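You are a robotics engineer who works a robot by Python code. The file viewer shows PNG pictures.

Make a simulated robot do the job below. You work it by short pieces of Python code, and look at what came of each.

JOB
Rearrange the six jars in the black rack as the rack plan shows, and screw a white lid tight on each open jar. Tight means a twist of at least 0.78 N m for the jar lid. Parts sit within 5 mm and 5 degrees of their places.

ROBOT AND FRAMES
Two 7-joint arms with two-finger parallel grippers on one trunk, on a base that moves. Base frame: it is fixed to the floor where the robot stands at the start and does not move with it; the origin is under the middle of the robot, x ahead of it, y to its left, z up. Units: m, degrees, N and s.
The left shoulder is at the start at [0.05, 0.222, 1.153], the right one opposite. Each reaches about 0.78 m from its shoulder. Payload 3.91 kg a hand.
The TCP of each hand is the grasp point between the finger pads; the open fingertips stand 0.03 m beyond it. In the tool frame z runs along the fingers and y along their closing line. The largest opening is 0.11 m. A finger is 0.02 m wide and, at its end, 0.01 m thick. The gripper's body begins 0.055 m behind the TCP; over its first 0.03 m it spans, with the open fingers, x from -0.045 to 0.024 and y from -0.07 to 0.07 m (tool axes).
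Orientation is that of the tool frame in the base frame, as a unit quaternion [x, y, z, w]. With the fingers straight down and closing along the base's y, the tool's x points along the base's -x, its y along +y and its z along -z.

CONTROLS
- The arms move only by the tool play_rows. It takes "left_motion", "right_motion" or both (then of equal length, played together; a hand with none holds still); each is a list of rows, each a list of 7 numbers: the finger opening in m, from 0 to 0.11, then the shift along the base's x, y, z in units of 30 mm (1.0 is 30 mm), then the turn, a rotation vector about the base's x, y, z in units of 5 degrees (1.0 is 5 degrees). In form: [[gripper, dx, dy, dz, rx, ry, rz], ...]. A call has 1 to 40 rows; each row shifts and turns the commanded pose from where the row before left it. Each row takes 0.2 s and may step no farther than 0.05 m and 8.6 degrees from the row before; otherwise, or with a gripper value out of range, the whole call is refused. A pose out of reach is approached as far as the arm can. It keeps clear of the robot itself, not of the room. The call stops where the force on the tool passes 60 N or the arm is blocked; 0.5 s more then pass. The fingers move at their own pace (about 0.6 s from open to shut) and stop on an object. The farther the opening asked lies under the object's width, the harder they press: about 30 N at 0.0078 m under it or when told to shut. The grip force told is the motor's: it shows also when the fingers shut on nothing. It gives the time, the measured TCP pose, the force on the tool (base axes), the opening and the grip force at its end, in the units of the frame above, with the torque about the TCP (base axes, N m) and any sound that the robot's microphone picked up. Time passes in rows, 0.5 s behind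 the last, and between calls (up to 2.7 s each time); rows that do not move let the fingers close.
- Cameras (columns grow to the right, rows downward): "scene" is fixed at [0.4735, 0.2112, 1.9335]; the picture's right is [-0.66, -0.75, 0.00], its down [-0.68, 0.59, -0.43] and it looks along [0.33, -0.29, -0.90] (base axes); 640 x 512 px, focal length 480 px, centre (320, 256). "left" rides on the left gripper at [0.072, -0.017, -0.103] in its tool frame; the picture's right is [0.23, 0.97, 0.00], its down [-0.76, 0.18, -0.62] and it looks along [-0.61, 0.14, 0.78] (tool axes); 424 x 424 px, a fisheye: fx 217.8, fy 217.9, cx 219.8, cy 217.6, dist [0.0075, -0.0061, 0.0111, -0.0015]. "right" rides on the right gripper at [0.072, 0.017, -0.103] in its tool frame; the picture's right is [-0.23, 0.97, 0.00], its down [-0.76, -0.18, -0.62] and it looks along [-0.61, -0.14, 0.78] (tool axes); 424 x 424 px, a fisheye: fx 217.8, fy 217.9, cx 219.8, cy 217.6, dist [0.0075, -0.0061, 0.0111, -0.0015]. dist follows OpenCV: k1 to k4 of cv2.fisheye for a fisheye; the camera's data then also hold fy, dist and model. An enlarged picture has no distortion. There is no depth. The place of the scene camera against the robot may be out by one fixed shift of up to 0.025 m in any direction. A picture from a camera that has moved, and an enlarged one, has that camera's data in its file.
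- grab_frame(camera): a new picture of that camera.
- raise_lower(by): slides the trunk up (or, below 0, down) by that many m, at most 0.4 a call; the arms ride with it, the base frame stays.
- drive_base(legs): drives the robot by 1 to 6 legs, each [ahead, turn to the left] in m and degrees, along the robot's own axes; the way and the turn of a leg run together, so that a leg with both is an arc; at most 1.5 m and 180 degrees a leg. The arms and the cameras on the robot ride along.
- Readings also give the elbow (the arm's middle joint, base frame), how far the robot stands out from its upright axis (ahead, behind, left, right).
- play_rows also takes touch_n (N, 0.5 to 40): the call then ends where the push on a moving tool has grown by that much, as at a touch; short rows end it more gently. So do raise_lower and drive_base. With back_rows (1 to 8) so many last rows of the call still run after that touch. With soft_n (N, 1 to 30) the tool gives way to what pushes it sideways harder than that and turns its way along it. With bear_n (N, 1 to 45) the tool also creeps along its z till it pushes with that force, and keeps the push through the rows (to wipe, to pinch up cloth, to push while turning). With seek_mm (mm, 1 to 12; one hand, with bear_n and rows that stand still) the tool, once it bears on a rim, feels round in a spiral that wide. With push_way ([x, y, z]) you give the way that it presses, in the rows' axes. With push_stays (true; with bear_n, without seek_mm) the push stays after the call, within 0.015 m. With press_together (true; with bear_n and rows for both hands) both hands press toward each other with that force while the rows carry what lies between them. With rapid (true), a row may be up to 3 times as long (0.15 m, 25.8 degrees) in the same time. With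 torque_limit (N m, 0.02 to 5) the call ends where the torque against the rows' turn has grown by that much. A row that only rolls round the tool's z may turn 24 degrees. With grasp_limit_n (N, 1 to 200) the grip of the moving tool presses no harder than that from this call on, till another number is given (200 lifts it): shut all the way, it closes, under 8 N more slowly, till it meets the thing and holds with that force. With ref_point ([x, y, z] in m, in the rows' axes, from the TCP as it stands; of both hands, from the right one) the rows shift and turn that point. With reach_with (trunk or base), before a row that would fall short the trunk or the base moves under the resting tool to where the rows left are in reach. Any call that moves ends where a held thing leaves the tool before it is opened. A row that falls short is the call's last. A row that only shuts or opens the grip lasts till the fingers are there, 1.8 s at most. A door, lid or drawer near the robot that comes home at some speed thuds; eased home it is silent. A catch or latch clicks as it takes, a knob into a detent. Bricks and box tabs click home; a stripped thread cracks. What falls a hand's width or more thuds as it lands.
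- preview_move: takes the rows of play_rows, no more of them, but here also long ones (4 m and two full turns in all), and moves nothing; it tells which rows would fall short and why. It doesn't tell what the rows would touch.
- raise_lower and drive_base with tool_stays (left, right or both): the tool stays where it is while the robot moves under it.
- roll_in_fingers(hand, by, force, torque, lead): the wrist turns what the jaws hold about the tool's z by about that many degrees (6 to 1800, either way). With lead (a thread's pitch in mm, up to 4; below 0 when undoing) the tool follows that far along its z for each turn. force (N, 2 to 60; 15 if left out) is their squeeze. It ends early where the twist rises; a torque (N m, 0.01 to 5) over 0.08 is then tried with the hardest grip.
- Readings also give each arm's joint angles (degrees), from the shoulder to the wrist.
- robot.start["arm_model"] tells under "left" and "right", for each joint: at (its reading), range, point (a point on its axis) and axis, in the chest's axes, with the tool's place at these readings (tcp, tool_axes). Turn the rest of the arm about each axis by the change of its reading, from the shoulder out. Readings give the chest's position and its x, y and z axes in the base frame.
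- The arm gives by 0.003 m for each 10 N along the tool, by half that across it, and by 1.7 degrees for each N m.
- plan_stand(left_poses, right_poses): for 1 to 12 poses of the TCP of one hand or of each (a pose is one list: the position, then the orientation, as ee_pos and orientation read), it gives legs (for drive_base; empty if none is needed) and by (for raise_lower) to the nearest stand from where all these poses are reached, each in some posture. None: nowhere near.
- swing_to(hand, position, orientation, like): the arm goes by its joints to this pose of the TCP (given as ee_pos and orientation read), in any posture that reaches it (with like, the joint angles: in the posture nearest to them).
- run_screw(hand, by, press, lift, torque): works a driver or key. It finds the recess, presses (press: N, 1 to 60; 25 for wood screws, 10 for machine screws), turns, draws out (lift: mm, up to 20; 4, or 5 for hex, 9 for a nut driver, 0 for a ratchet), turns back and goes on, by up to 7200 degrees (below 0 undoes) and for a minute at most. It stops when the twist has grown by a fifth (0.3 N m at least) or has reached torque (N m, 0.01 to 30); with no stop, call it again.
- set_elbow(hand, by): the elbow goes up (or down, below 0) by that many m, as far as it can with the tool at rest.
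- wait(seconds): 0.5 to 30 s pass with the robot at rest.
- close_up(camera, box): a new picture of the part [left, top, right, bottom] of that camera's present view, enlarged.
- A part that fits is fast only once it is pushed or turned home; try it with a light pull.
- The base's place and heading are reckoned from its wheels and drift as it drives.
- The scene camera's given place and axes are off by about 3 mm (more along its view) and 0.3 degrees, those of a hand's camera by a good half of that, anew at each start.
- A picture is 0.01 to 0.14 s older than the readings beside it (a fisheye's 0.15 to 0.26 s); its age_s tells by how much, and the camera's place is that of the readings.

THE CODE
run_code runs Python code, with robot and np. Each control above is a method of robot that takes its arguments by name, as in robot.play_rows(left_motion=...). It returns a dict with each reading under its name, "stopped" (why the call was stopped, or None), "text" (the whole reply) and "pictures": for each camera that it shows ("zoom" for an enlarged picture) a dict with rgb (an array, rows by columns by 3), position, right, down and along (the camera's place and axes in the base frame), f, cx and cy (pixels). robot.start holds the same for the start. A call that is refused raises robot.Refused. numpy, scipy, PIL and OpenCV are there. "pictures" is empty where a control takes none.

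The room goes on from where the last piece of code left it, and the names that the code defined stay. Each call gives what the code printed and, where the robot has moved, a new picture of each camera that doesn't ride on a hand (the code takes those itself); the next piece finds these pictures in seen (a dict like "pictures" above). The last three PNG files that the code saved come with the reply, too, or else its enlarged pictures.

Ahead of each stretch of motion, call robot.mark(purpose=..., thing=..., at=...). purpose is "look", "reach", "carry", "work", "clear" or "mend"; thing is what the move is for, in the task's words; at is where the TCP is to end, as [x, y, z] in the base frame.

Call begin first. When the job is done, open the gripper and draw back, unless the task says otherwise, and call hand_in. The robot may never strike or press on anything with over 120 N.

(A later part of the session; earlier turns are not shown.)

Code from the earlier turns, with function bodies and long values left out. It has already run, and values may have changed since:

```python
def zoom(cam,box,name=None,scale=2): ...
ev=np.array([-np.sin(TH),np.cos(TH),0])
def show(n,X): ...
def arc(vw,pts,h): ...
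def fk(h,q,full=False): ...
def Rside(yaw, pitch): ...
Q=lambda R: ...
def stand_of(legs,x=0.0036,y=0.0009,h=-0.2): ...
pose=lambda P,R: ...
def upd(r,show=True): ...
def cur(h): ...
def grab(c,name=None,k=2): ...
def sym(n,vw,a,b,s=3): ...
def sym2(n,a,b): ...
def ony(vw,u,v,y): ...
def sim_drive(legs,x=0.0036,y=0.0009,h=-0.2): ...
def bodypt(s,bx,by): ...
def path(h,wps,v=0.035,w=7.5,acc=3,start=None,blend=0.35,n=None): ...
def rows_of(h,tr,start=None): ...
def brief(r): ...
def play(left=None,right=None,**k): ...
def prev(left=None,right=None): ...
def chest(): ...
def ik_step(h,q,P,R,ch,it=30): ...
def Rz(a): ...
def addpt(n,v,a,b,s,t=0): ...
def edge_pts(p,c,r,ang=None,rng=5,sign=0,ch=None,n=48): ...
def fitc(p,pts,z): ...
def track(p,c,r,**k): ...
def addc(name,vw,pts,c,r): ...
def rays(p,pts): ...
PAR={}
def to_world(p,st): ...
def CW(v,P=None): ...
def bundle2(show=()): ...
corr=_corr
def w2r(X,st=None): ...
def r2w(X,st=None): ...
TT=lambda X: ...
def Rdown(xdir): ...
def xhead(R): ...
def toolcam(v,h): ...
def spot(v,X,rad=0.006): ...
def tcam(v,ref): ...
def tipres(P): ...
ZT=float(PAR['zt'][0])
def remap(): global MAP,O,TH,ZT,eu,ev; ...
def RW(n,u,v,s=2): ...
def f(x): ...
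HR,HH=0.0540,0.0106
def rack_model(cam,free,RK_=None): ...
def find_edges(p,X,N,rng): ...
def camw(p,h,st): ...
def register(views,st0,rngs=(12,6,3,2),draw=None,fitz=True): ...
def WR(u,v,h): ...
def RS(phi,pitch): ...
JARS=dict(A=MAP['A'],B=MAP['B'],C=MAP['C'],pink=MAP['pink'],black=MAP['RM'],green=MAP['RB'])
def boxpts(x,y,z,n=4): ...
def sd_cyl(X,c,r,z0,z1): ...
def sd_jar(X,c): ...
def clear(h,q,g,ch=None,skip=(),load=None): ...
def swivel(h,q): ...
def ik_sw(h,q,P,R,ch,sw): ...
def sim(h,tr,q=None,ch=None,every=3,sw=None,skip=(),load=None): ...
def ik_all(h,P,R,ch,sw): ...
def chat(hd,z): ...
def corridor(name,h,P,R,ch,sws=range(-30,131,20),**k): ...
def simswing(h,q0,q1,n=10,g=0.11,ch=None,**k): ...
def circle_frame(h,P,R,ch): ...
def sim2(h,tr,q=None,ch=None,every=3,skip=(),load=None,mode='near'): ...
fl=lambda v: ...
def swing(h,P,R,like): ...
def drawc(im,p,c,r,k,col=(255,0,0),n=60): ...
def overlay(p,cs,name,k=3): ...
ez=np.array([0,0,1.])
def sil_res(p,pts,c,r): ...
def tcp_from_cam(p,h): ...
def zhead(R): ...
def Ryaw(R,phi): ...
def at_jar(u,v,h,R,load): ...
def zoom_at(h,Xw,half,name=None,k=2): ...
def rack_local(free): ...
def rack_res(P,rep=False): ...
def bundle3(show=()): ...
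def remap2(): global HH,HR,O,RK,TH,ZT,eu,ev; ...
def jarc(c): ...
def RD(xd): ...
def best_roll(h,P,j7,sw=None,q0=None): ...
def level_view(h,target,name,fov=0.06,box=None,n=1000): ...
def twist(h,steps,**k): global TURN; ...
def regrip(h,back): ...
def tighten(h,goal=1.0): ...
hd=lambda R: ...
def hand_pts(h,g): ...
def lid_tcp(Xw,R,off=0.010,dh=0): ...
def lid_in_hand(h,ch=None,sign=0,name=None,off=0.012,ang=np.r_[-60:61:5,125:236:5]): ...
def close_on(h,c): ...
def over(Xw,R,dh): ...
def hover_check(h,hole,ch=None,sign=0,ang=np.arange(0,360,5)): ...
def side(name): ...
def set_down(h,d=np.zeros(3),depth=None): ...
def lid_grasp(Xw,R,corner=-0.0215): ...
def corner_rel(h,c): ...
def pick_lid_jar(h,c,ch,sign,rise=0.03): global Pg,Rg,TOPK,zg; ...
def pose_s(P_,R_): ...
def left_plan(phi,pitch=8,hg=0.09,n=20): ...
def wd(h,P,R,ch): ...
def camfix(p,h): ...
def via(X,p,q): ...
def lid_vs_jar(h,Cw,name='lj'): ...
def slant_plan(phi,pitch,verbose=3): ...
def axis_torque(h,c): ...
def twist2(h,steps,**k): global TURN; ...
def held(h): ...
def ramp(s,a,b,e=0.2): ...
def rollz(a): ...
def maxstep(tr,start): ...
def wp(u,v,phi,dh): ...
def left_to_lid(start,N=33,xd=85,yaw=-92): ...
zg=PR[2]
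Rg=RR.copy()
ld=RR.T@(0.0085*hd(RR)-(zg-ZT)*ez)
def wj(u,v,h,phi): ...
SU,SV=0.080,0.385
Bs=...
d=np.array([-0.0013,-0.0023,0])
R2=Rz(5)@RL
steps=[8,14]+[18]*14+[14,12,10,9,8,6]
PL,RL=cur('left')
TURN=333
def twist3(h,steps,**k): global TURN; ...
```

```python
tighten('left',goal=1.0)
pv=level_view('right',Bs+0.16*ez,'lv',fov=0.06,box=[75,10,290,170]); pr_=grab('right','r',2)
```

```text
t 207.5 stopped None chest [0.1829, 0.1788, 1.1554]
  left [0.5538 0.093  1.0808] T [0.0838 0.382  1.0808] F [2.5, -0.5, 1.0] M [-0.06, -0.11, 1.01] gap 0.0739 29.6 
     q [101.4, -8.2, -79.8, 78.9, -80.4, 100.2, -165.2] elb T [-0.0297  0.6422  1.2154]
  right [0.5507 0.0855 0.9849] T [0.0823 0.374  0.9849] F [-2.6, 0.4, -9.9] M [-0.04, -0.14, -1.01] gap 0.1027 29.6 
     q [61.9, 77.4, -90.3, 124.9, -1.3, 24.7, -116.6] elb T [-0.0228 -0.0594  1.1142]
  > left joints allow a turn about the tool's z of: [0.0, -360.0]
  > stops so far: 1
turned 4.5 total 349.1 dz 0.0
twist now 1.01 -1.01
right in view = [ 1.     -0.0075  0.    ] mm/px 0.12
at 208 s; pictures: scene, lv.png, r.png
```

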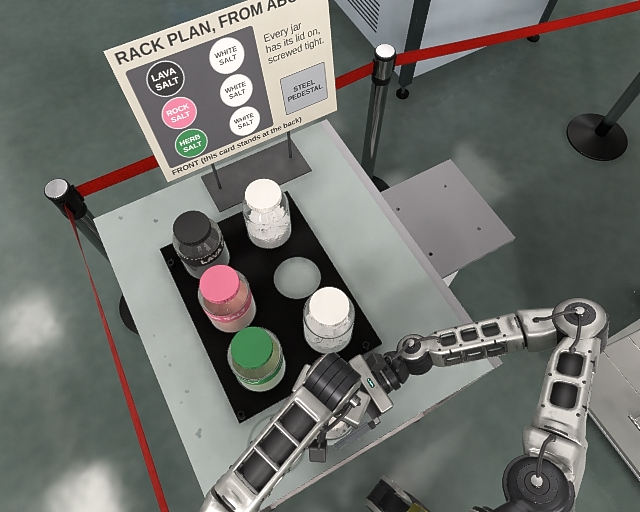

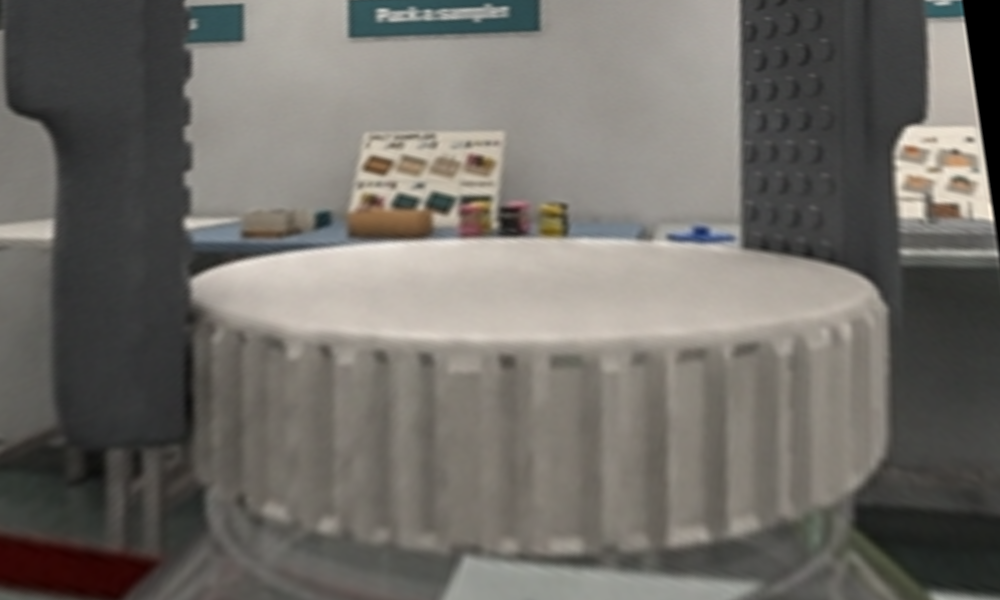

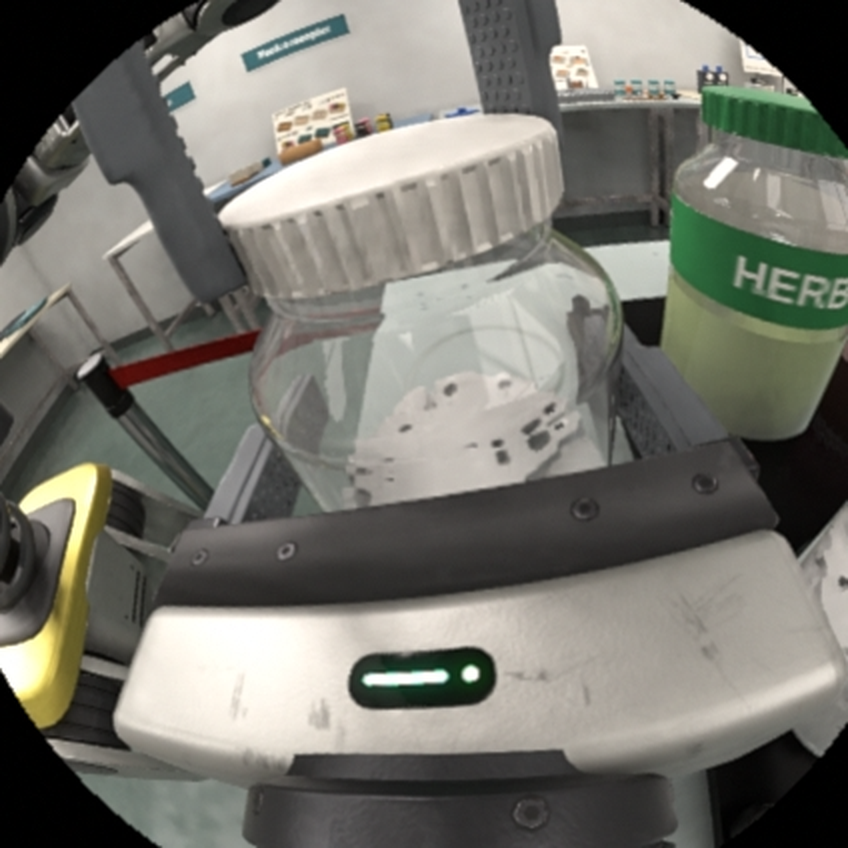

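```python
PL,RL=cur('left'); Pe=WR(0.01,0.54,0.245)
tL=[(PL,RL,0.092)]+path('left',[(PL+0.04*ez,Rz(4)@RL,0.092),(Pe,Rz(30)@RL,0.092)],v=[0.022,0.035],start=(PL,RL,0.092),acc=2)
sim('left',tL,every=3)
if prev(left=tL):
    robot.mark(purpose='clear',thing='white lid',at=fl(Pe)); r=play(left=tL)
PR,RR=cur('right'); print(pose_s(PR,RR),'tilt',np.degrees(RR@Rg.T@ez)[:2])
Bw=r2w(PR+RR@ld); Bw[2]=ZT
ps=corr(zoom_at('scene',Bw+.10*ez,48),PAR['scene']); pts,cs,r_,sd=track(ps,Bw+0.1645*ez,.0377,sign=1,ang=np.arange(0,360,5),rng=14); print('lid vs kin',cs-Bw,r_,sd,len(pts))
b0=np.r_[cs[:2],ZT+0.001]; overlay(ps,[(cs,r_),(b0+0.003*ez,.0513),(b0+.118*ez,.0513)],'B',2)
Re=Ryaw(Rg,78); Pend=at_jar(0.3873,0.2927,0.02,Re,ld)+np.array([-0.002,-0.003,0])
tR4=path('right',[wj(SU,SV-0.012,0.026,94),wj(0.10,0.16,0.032,85),wj(0.27,0.135,0.032,62),wj(0.378,0.18,0.03,64),(Pend-0.045*ev+0.006*ez,Ryaw(Rg,74),0),(Pend,Re,0.0)],v=[0.014,0.03,0.03,0.028,0.022,0.016],acc=3)
q=sim('right',[(a,b,0.104) for a,b,_ in tR4]+[(Pend-0.02*ez,Re,0.11),(Pend-0.02*ez-0.05*hd(Re),Re,0.11),(Pend-0.02*ez-0.1*hd(Re),Ryaw(Re,72),0.11)],every=2,load=ld); prev(right=tR4+[(Pend-0.02*ez,Re,0.11),(Pend-0.02*ez-0.05*hd(Re),Re,0.11),(Pend-0.02*ez-0.1*hd(Re),Re,0.11)])
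```

```text
2 [0.084 0.382 1.102] [ 103   -8  -78   77  -79  102 -164] sw 1  [(0.08, 'fing', 'green'), (0.113, 'body', 'green')]
5 [0.053 0.448 1.13 ] [ 105    5  -75   92  -74  105 -149] sw -1  [(0.115, 'fing', 'green'), (0.151, 'body', 'green')]
8 [0.014 0.532 1.141] [ 106   22  -72  106  -69  107 -136] sw -3  [(0.195, 'box', 'green'), (0.196, 'fing', 'green')]
9 [0.01  0.54  1.142] [ 106   24  -72  107  -68  108 -135] sw -3  [(0.201, 'box', 'green'), (0.204, 'fing', 'green')]
worst (0.073, 'fing', 'green', 0)
10 rows: every row is in reach
t 210.2 stopped None chest [0.1827, 0.1789, 1.1555]
  left [0.5143 0.2643 1.1419] T [0.0085 0.5408 1.1419] F [0.5, 0.0, 1.3] M [-0.01, -0.02, -0.02] gap 0.0921 0.0 
     q [112.5, 25.1, -79.9, 107.4, -64.1, 101.7, -138.1] elb T [-0.1079  0.7971  1.2643]
  right [0.5509 0.0876 0.9853] T [0.0821 0.3761 0.9853] F [-0.5, -0.5, -7.6] M [-0.01, -0.04, 0.04] gap 0.1027 30.4 
     q [62.5, 77.0, -90.7, 124.2, -2.3, 26.2, -115.5] elb T [-0.0206 -0.055   1.1153]
  > left joints allow a turn about the tool's z of: [40.0, -360.0]
  > stops so far: 1
[0.082 0.376 0.985] phi 93 pitch 8 tilt [0.1223 0.3456]
lid vs kin [-0.0003 -0.0008  0.1645] 0.037747494609383356 0.0002647762414163242 70
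1 [0.082 0.372 0.994] [  64   78  -91  125   -3   27 -114] sw 9  [(0.03, 'body', 'A'), (0.035, 'box', 'table')]
3 [0.082 0.347 1.009] [  65   84  -90  126   -3   31 -112] sw 10  [(0.031, 'body', 'A'), (0.034, 'fing', 'A')]
5 [0.087 0.292 1.013] [  64   93  -90  125    0   40 -115] sw 15  [(0.032, 'fing', 'A'), (0.046, 'body', 'A')]
7 [0.092 0.233 1.015] [  64  101  -92  121    1   50 -118] sw 19  [(0.041, 'fing', 'A'), (0.055, 'load', 'A')]
9 [0.1   0.176 1.016] [  64  107  -93  114    3   59 -119] sw 23  [(0.058, 'box', 'table'), (0.068, 'fing', 'A')]
11 [0.136 0.147 1.017] [  64  105  -92  107    5   60 -118] sw 23  [(0.059, 'box', 'table'), (0.071, 'load', 'A')]
13 [0.195 0.138 1.017] [  66  100  -91  100    8   54 -116] sw 20  [(0.05, 'load', 'A'), (0.059, 'box', 'table')]
15 [0.253 0.132 1.017] [  67   94  -89   92   10   48 -113] sw 17  [(0.05, 'load', 'A'), (0.059, 'box', 'table')]
17 [0.306 0.144 1.016] [  68   84  -88   82    7   47 -109] sw 13  [(0.043, 'fing', 'A'), (0.052, 'load', 'A')]
19 [0.355 0.167 1.015] [  71   73  -87   69    3   50 -104] sw 10  [(0.047, 'fing', 'A'), (0.057, 'box', 'table')]
21 [0.379 0.201 1.013] [  73   64  -88   59    0   55 -102] sw 8  [(0.043, 'fing', 'A'), (0.055, 'box', 'table')]
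23 [0.384 0.241 1.01 ] [  74   57  -88   53   -2   60 -102] sw 7  [(0.026, 'fing', 'A'), (0.036, 'fing', 'C')]
25 [0.384 0.271 1.007] [  75   53  -88   50   -2   61 -102] sw 6  [(0.019, 'fing', 'A'), (0.027, 'fing', 'C')]
27 [0.384 0.281 1.005] [  75   51  -89   50   -2   61 -102] sw 6  [(0.017, 'fing', 'A'), (0.024, 'body', 'A')]
29 [0.374 0.232 0.985] [  71   55  -88   46   -1   67 -105] sw 8  [(0.02, 'fing', 'A'), (0.027, 'box', 'table')]
30 [0.363 0.183 0.985] [  69   64  -87   54    1   63 -107] sw 10  [(0.027, 'box', 'table'), (0.038, 'fing', 'A')]
worst (0.014, 'fing', 'A', 28)
31 rows: every row is in reach
at 210 s; pictures: scene, B.png
```

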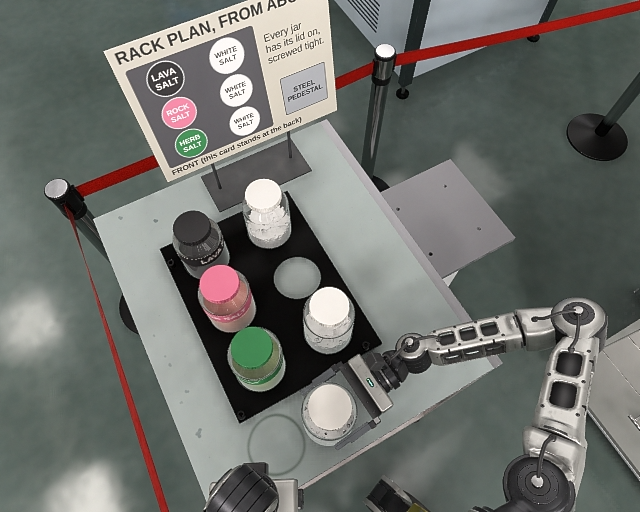

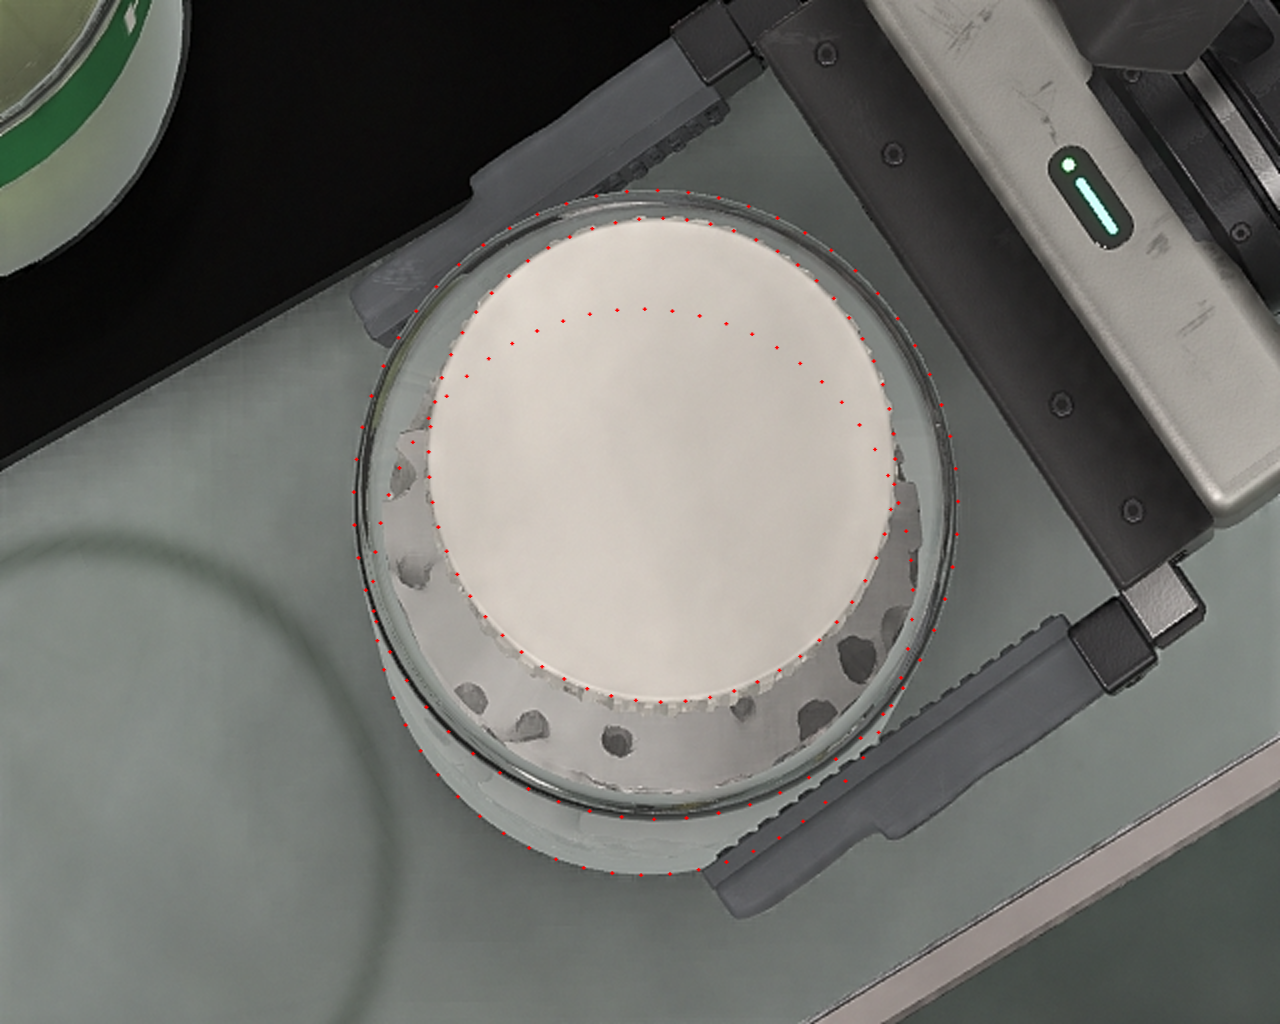

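```python
Rg=RR.copy(); Re=Ryaw(Rg,80); Pend=at_jar(0.3873,0.2927,0.02,Re,ld)+np.array([-0.001,-0.002,0])
tR4=path('right',[wj(SU+0.001,SV-0.012,0.026,93),wj(0.10,0.16,0.032,85),wj(0.27,0.135,0.032,62),wj(0.378,0.18,0.03,65),(Pend-0.045*ev+0.006*ez,Ryaw(Rg,76),0),(Pend,Re,0.0)],v=[0.014,0.03,0.03,0.028,0.022,0.016],acc=3)
extra=[(Pend-0.02*ez,Re,0.11),(Pend-0.02*ez-0.05*hd(Re),Re,0.11),(Pend-0.02*ez-0.1*hd(Re),Ryaw(Re,74),0.11)]
q=sim('right',[(a,b,0.104) for a,b,_ in tR4]+extra,every=0,load=ld)
if prev(right=tR4+extra):
    robot.mark(purpose='carry',thing='white salt jar',at=fl(Pend-0.02*ez)); r=play(right=tR4)
    PR,RR=cur('right'); rise=PR[2]-zg; print('rise',rise,'tilt',np.degrees(RR@Rg.T@ez)[:2])
    ps=corr(zoom_at('scene',MAP['RM']+.09*ez,48),PAR['scene']); pts,cs,r_,sd=track(ps,MAP['RM']+(0.1635+rise)*ez,.0377,sign=1,ang=np.arange(0,360,5),rng=14); print('lid vs hole',cs-MAP['RM'],r_,sd,len(pts))
    b0=np.r_[cs[:2],ZT+rise]; overlay(ps,[(cs,r_),(b0+0.003*ez,.0513),(b0+.118*ez,.0513),(MAP['RM']+HH*ez,HR)],'B',2); pr_=grab('right','r',2)
```

```text
worst (0.016, 'fing', 'A', 28)
31 rows: every row is in reach
t 216.3 stopped None chest [0.1832, 0.1788, 1.1553]
  left [0.5146 0.264  1.1419] T [0.0088 0.5406 1.1419] F [0.5, 0.4, 0.6] M [0.0, -0.02, 0.01] gap 0.0921 0.0 
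     q [112.5, 25.0, -79.9, 107.4, -64.0, 101.7, -138.1] elb T [-0.1074  0.7924  1.2641]
  right [ 0.827  -0.0693  1.0054] T [0.3854 0.282  1.0054] F [0.4, -0.4, -9.4] M [-0.05, 0.04, 0.03] gap 0.1027 30.0 
     q [75.7, 49.6, -89.2, 45.8, -3.1, 64.5, -101.3] elb T [0.075  0.0495 1.1038]
  > right joints allow a turn about the tool's z of: [290.0, -80.0]
  > stops so far: 1
rise 0.020200000000000107 tilt [0.1091 0.2006]
lid vs hole [-0.0002 -0.0009  0.1837] 0.03784833533990615 0.00038769876822387065 69
at 216 s; pictures: scene, B.png, r.png
```

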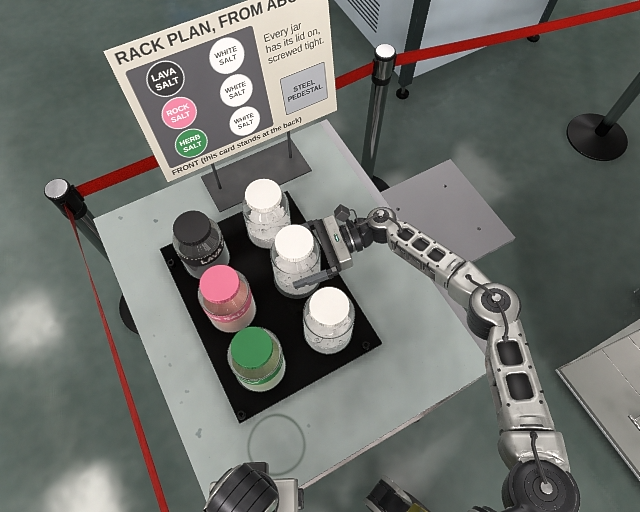

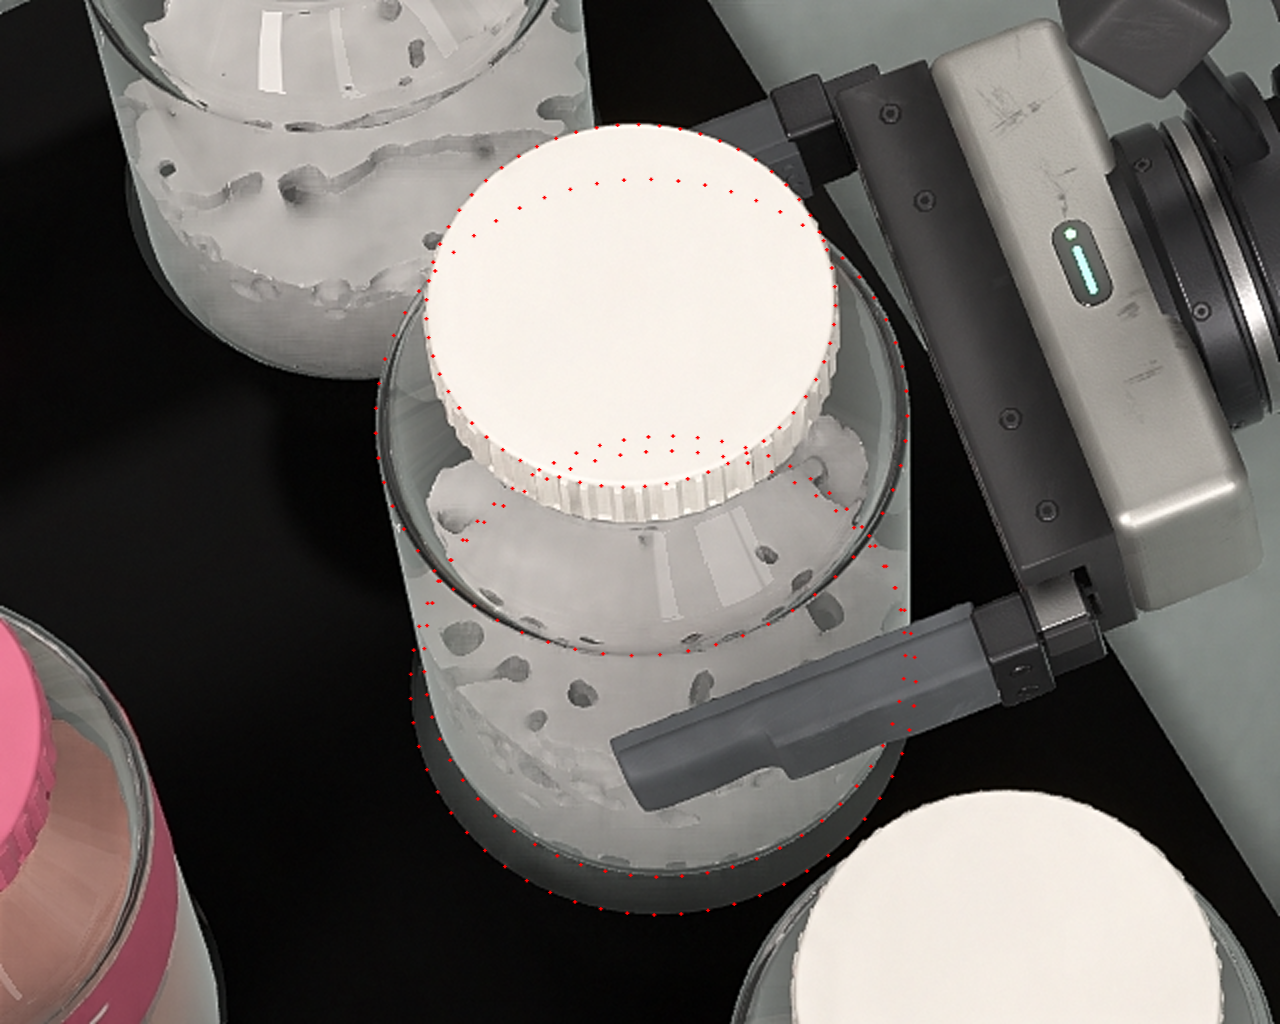

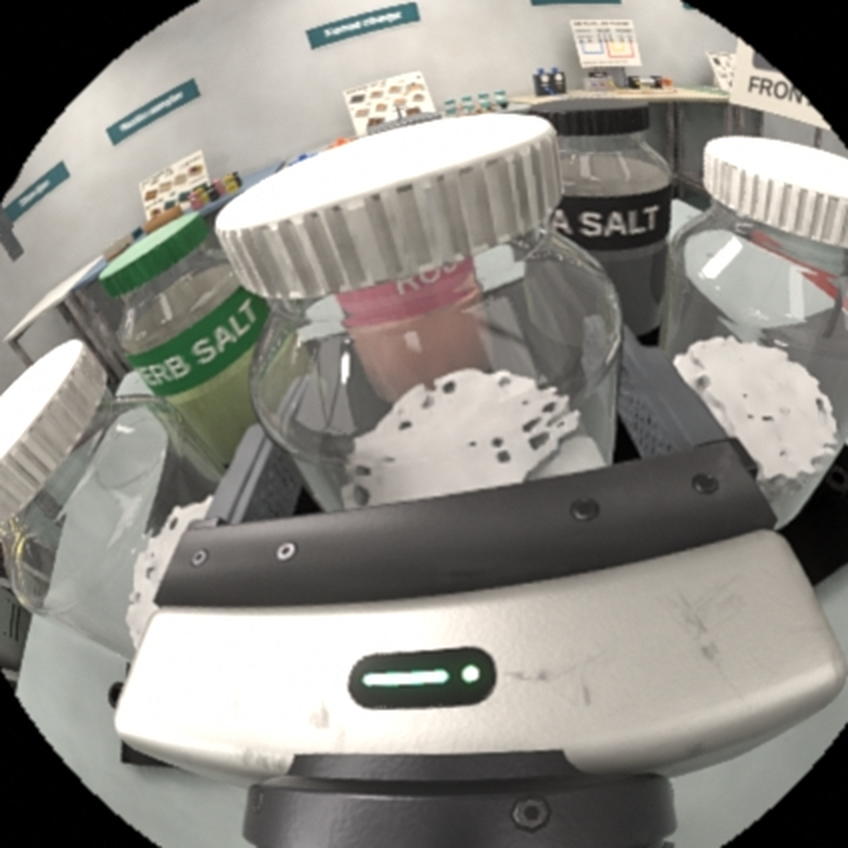

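```python
r=set_down('right',np.array([0.0004,0.0012,0]),depth=rise+0.005)
PR,RR=cur('right')
ps=corr(zoom_at('scene',MAP['RM']+.09*ez,48),PAR['scene']); pts,cs,r_,sd=track(ps,MAP['RM']+0.1635*ez,.0377,sign=1,ang=np.arange(0,360,5),rng=10); print('lid vs hole',cs-MAP['RM'],r_,sd,len(pts))
overlay(ps,[(cs,r_),(MAP['RM']+HH*ez,HR)],'B',2)
```

```text
t 218.3 stopped stopped in row 7 (right hand): the force on the tool changed by as much as was asked; the commanded pose now lies on the row's line, as far along as the tool got chest [0.1828, 0.1788, 1.1552]
  left [0.5142 0.264  1.142 ] T [0.0084 0.5405 1.142 ] F [-0.4, 0.7, 0.5] M [-0.03, -0.02, -0.01] gap 0.0921 0.0 
     q [112.5, 25.0, -79.9, 107.4, -64.0, 101.7, -138.1] elb T [-0.1074  0.7924  1.2641]
  right [ 0.828  -0.0672  0.9871] T [0.3859 0.2842 0.9871] F [-0.7, 0.5, -5.4] M [0.01, -0.06, 0.01] gap 0.1027 29.7 
     q [72.9, 47.7, -88.0, 42.8, -2.5, 65.6, -103.8] elb T [0.0754 0.0594 1.0927]
  > right joints allow a turn about the tool's z of: [290.0, -70.0]
  > stops so far: 1
  > stopped in row 7 (right hand): the force on the tool changed by as much as was asked; the commanded pose now lies on the row's line, as far along as the tool got
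height over grasp height 0.0019
lid vs hole [0.0004 0.0006 0.1635] 0.03790610358688414 0.000331748414289427 68
at 218 s; pictures: scene, B.png
```

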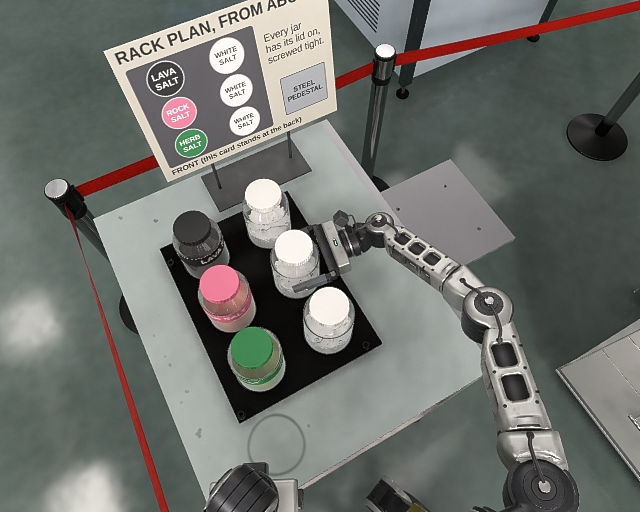

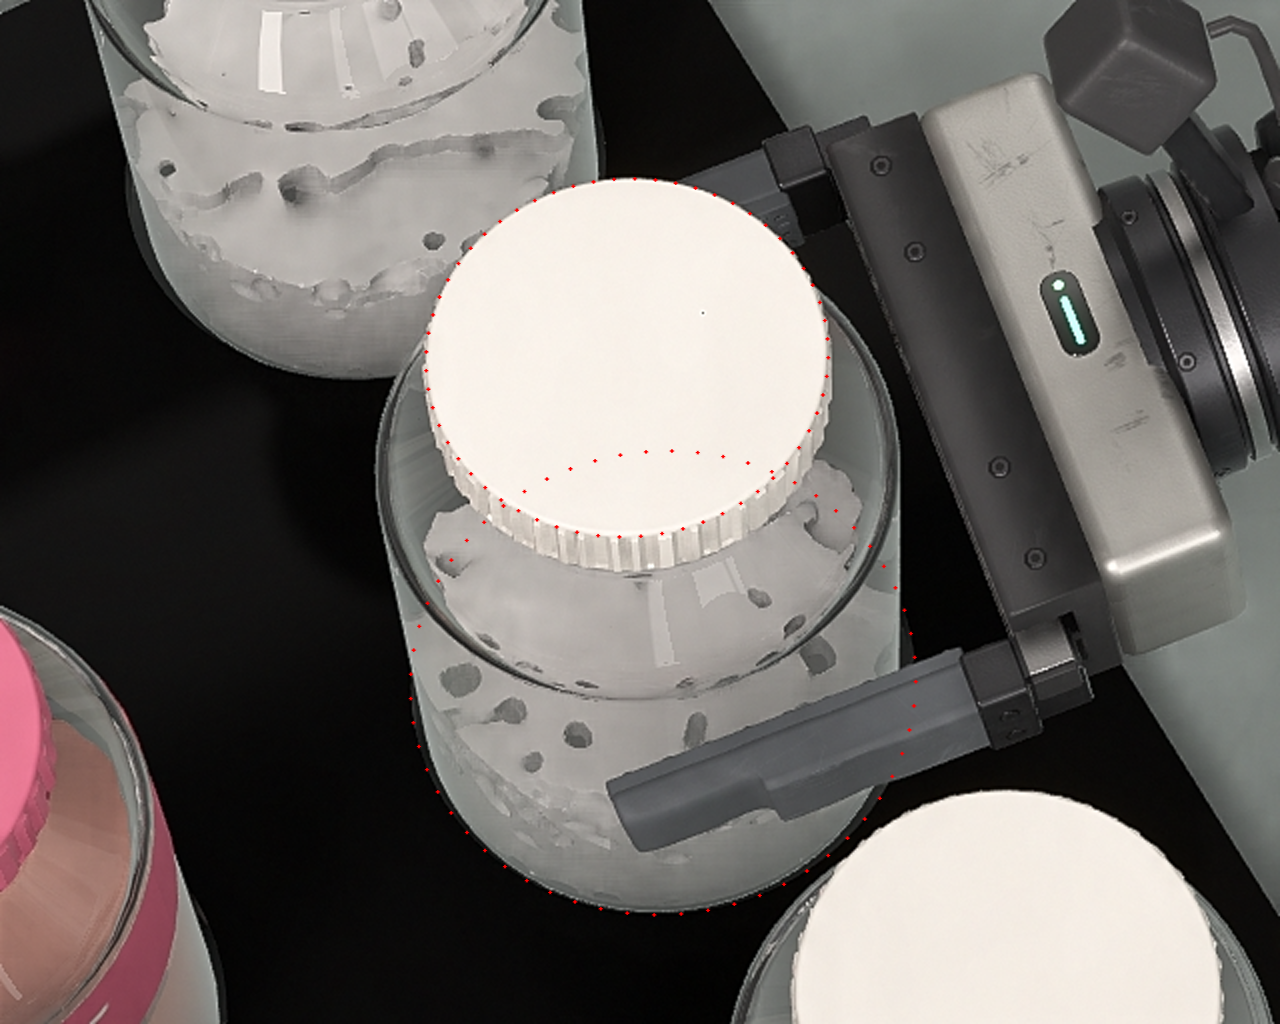

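```python
JARS['B']=MAP['RM'].copy(); d=hd(RR); Pe=WR(0.29,0.085,0.15)
tR=[(PR,RR,0.11)]+path('right',[(PR-0.055*d,RR,0.11),(PR-0.125*d+0.012*ez,Ryaw(RR,73),0.11),(Pe,Ryaw(RR,62),0.11)],v=[0.018,0.028,0.035],start=(PR,RR,0.11),acc=2)
sim('right',tR,every=1,skip=('B',))
if prev(right=tR):
    robot.mark(purpose='clear',thing='white salt jar',at=fl(Pe)); r=play(right=tR)
    for hole,sg,chn in(('LB',0,None),('LM',0,None),('LF',0,[-1,1,0]),('RB',1,None),('RM',1,None),('RF',1,None)):
        p=corr(zoom_at('scene',MAP[hole]+.11*ez,48),PAR['scene']); pts,cs,r_,sd=track(p,MAP[hole]+0.1635*ez,.0378,sign=sg,ch=chn,ang=np.arange(0,360,5),rng=8); print(hole,np.round((cs-MAP[hole])[:2]*1000,1),'mm r',round(r_,4),'sd',round(sd,5),len(pts))
    zoom('scene',[120,160,450,424],'final',2); pr_=grab('right','r',2); pl_=grab('left','l',2)
```

```text
0 [0.386 0.284 0.987] [  73   48  -88   43   -3   65 -104] sw 6  [(0.016, 'fing', 'A'), (0.022, 'fing', 'C')]
1 [0.385 0.28  0.987] [  73   48  -88   43   -2   66 -104] sw 6  [(0.016, 'fing', 'A'), (0.024, 'fing', 'C')]
2 [0.383 0.267 0.987] [  73   50  -88   43   -2   67 -104] sw 6  [(0.015, 'fing', 'A'), (0.027, 'fing', 'C')]
3 [0.38  0.249 0.987] [  72   51  -88   43   -2   69 -104] sw 7  [(0.017, 'fing', 'A'), (0.029, 'box', 'table')]
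4 [0.376 0.23  0.988] [  72   53  -88   43   -2   71 -105] sw 8  [(0.024, 'fing', 'A'), (0.03, 'box', 'table')]
5 [0.372 0.205 0.991] [  72   57  -87   46   -1   70 -105] sw 8  [(0.031, 'fing', 'A'), (0.033, 'box', 'table')]
6 [0.366 0.179 0.996] [  71   62  -87   49   -1   69 -105] sw 9  [(0.038, 'box', 'table'), (0.043, 'fing', 'A')]
7 [0.354 0.154 1.005] [  71   68  -87   56    0   66 -104] sw 10  [(0.047, 'box', 'table'), (0.054, 'fing', 'A')]
8 [0.334 0.13  1.018] [  70   76  -86   65    1   61 -104] sw 11  [(0.06, 'box', 'table'), (0.065, 'fing', 'A')]
9 [0.312 0.108 1.033] [  70   84  -86   73    2   58 -104] sw 12  [(0.074, 'box', 'table'), (0.081, 'fing', 'A')]
10 [0.295 0.091 1.043] [  70   89  -86   78    3   56 -104] sw 13  [(0.085, 'box', 'table'), (0.096, 'fing', 'A')]
11 [0.29  0.085 1.047] [  70   91  -86   79    4   55 -103] sw 13  [(0.089, 'box', 'table'), (0.101, 'fing', 'A')]
worst (0.015, 'fing', 'A', 2)
12 rows: every row is in reach
t 221.4 stopped None chest [0.1824, 0.179, 1.1553]
  left [0.5138 0.2642 1.1422] T [0.008  0.5406 1.1422] F [0.1, 0.6, -0.3] M [0.0, 0.01, 0.01] gap 0.0921 0.0 
     q [112.5, 25.0, -79.9, 107.4, -64.0, 101.7, -138.1] elb T [-0.1074  0.7924  1.2641]
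  right [ 0.6911 -0.2423  1.0466] T [0.2897 0.0839 1.0466] F [0.0, 0.3, -0.3] M [0.03, 0.02, 0.0] gap 0.1101 0.0 
     q [65.9, 91.0, -81.9, 79.1, 3.5, 55.4, -103.3] elb T [-0.0784 -0.0881  1.1537]
  > right joints allow a turn about the tool's z of: [270.0, -60.0]
  > stops so far: 1
LB [-1.5 -0.6] mm r 0.0376 sd 0.00035 69
LM [-0.  -0.3] mm r 0.0377 sd 0.00024 71
LF [-0.6 -0.2] mm r 0.0379 sd 0.00024 66
RB [-1.1 -0. ] mm r 0.0379 sd 0.00034 66
RM [0.4 0.6] mm r 0.0379 sd 0.00035 67
RF [-0.1  0.1] mm r 0.0379 sd 0.00029 69
at 221 s; pictures: scene, final.png, r.png, l.png
```

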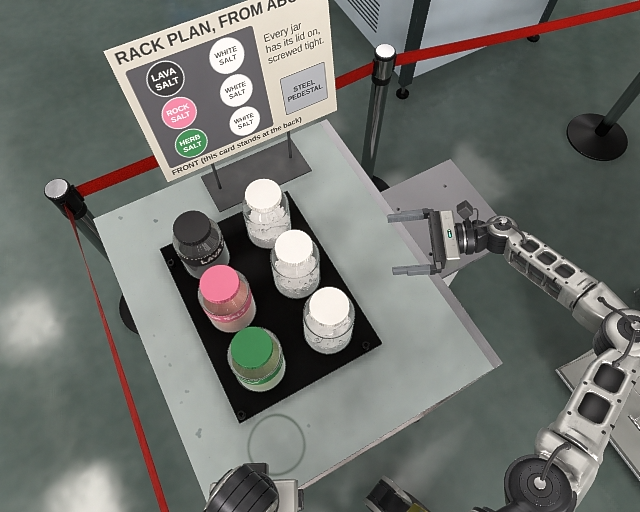

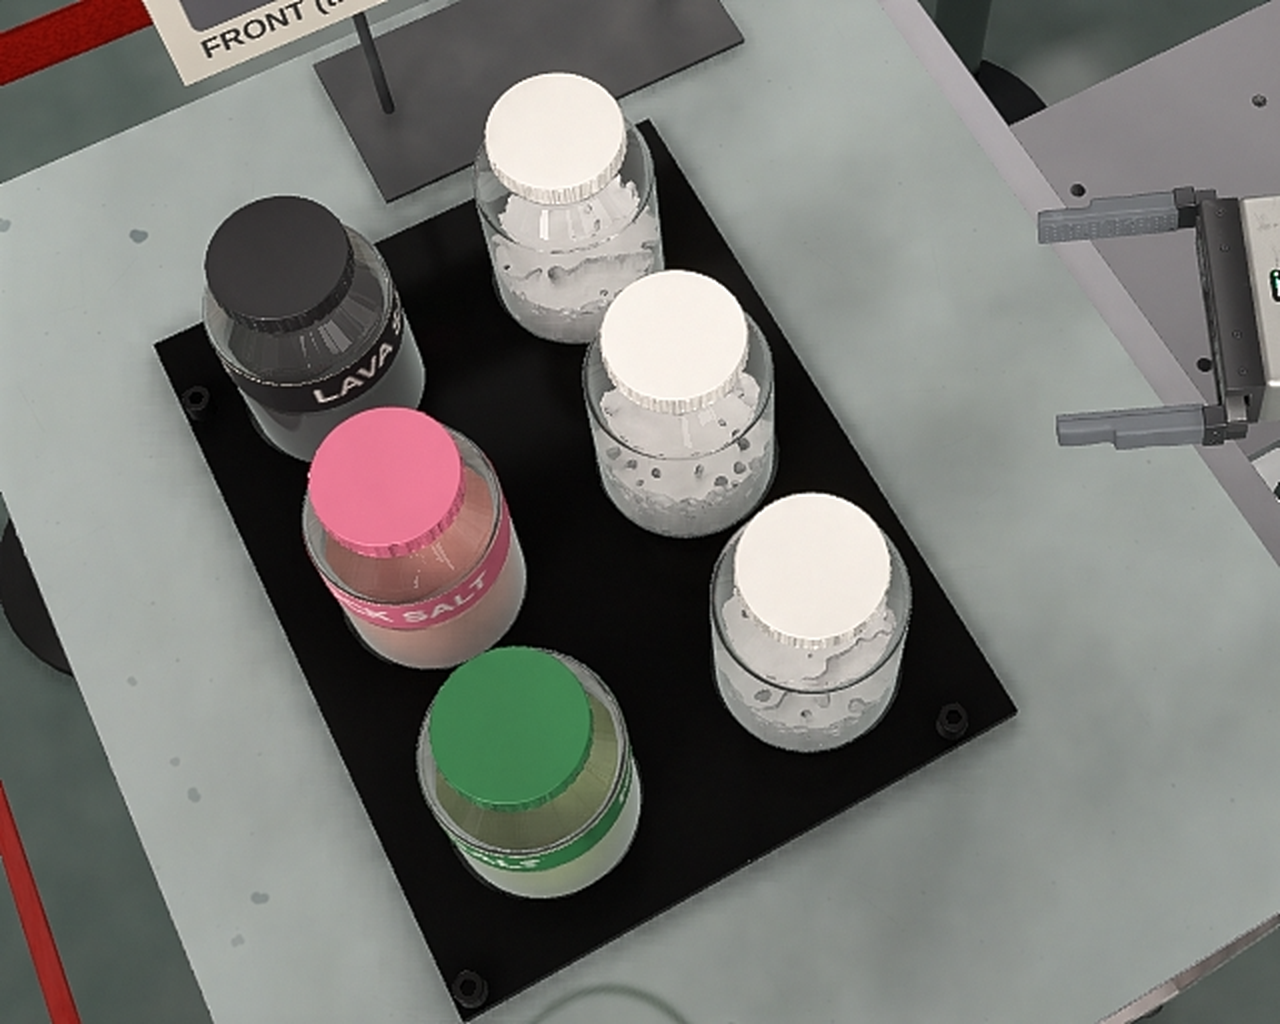

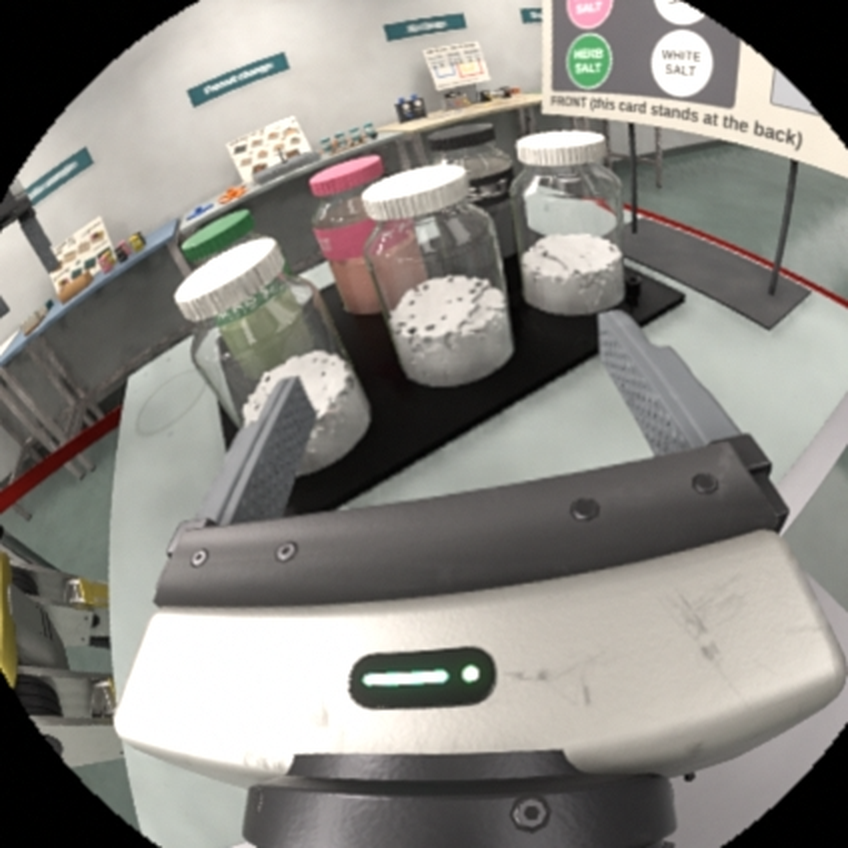

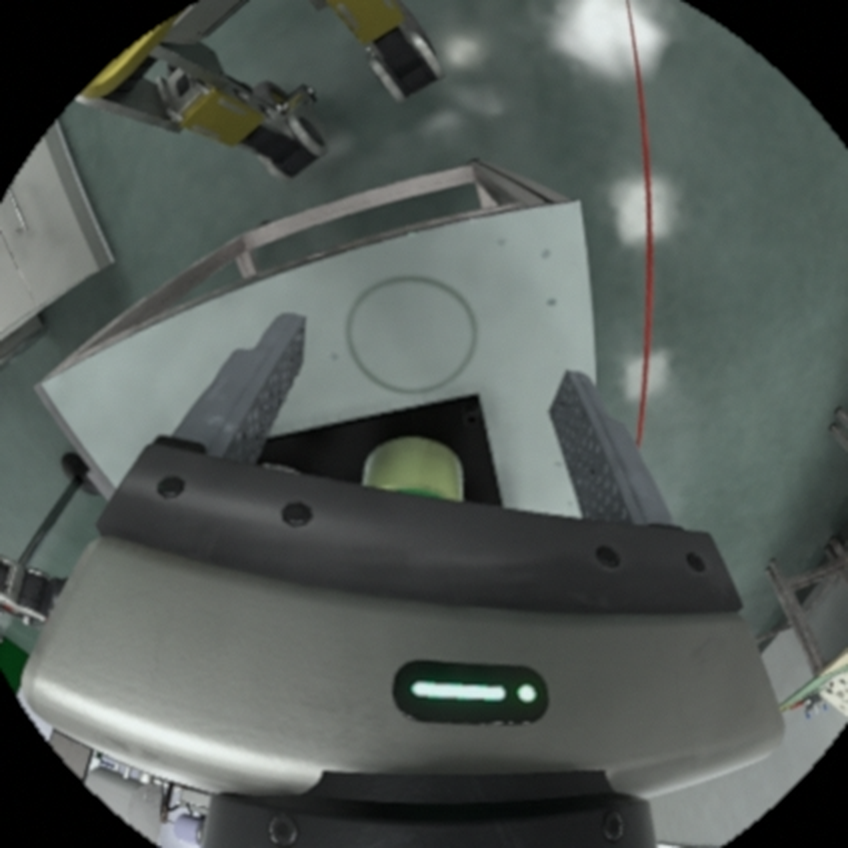

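Request:
hand_in()

```text
Handed in.
```

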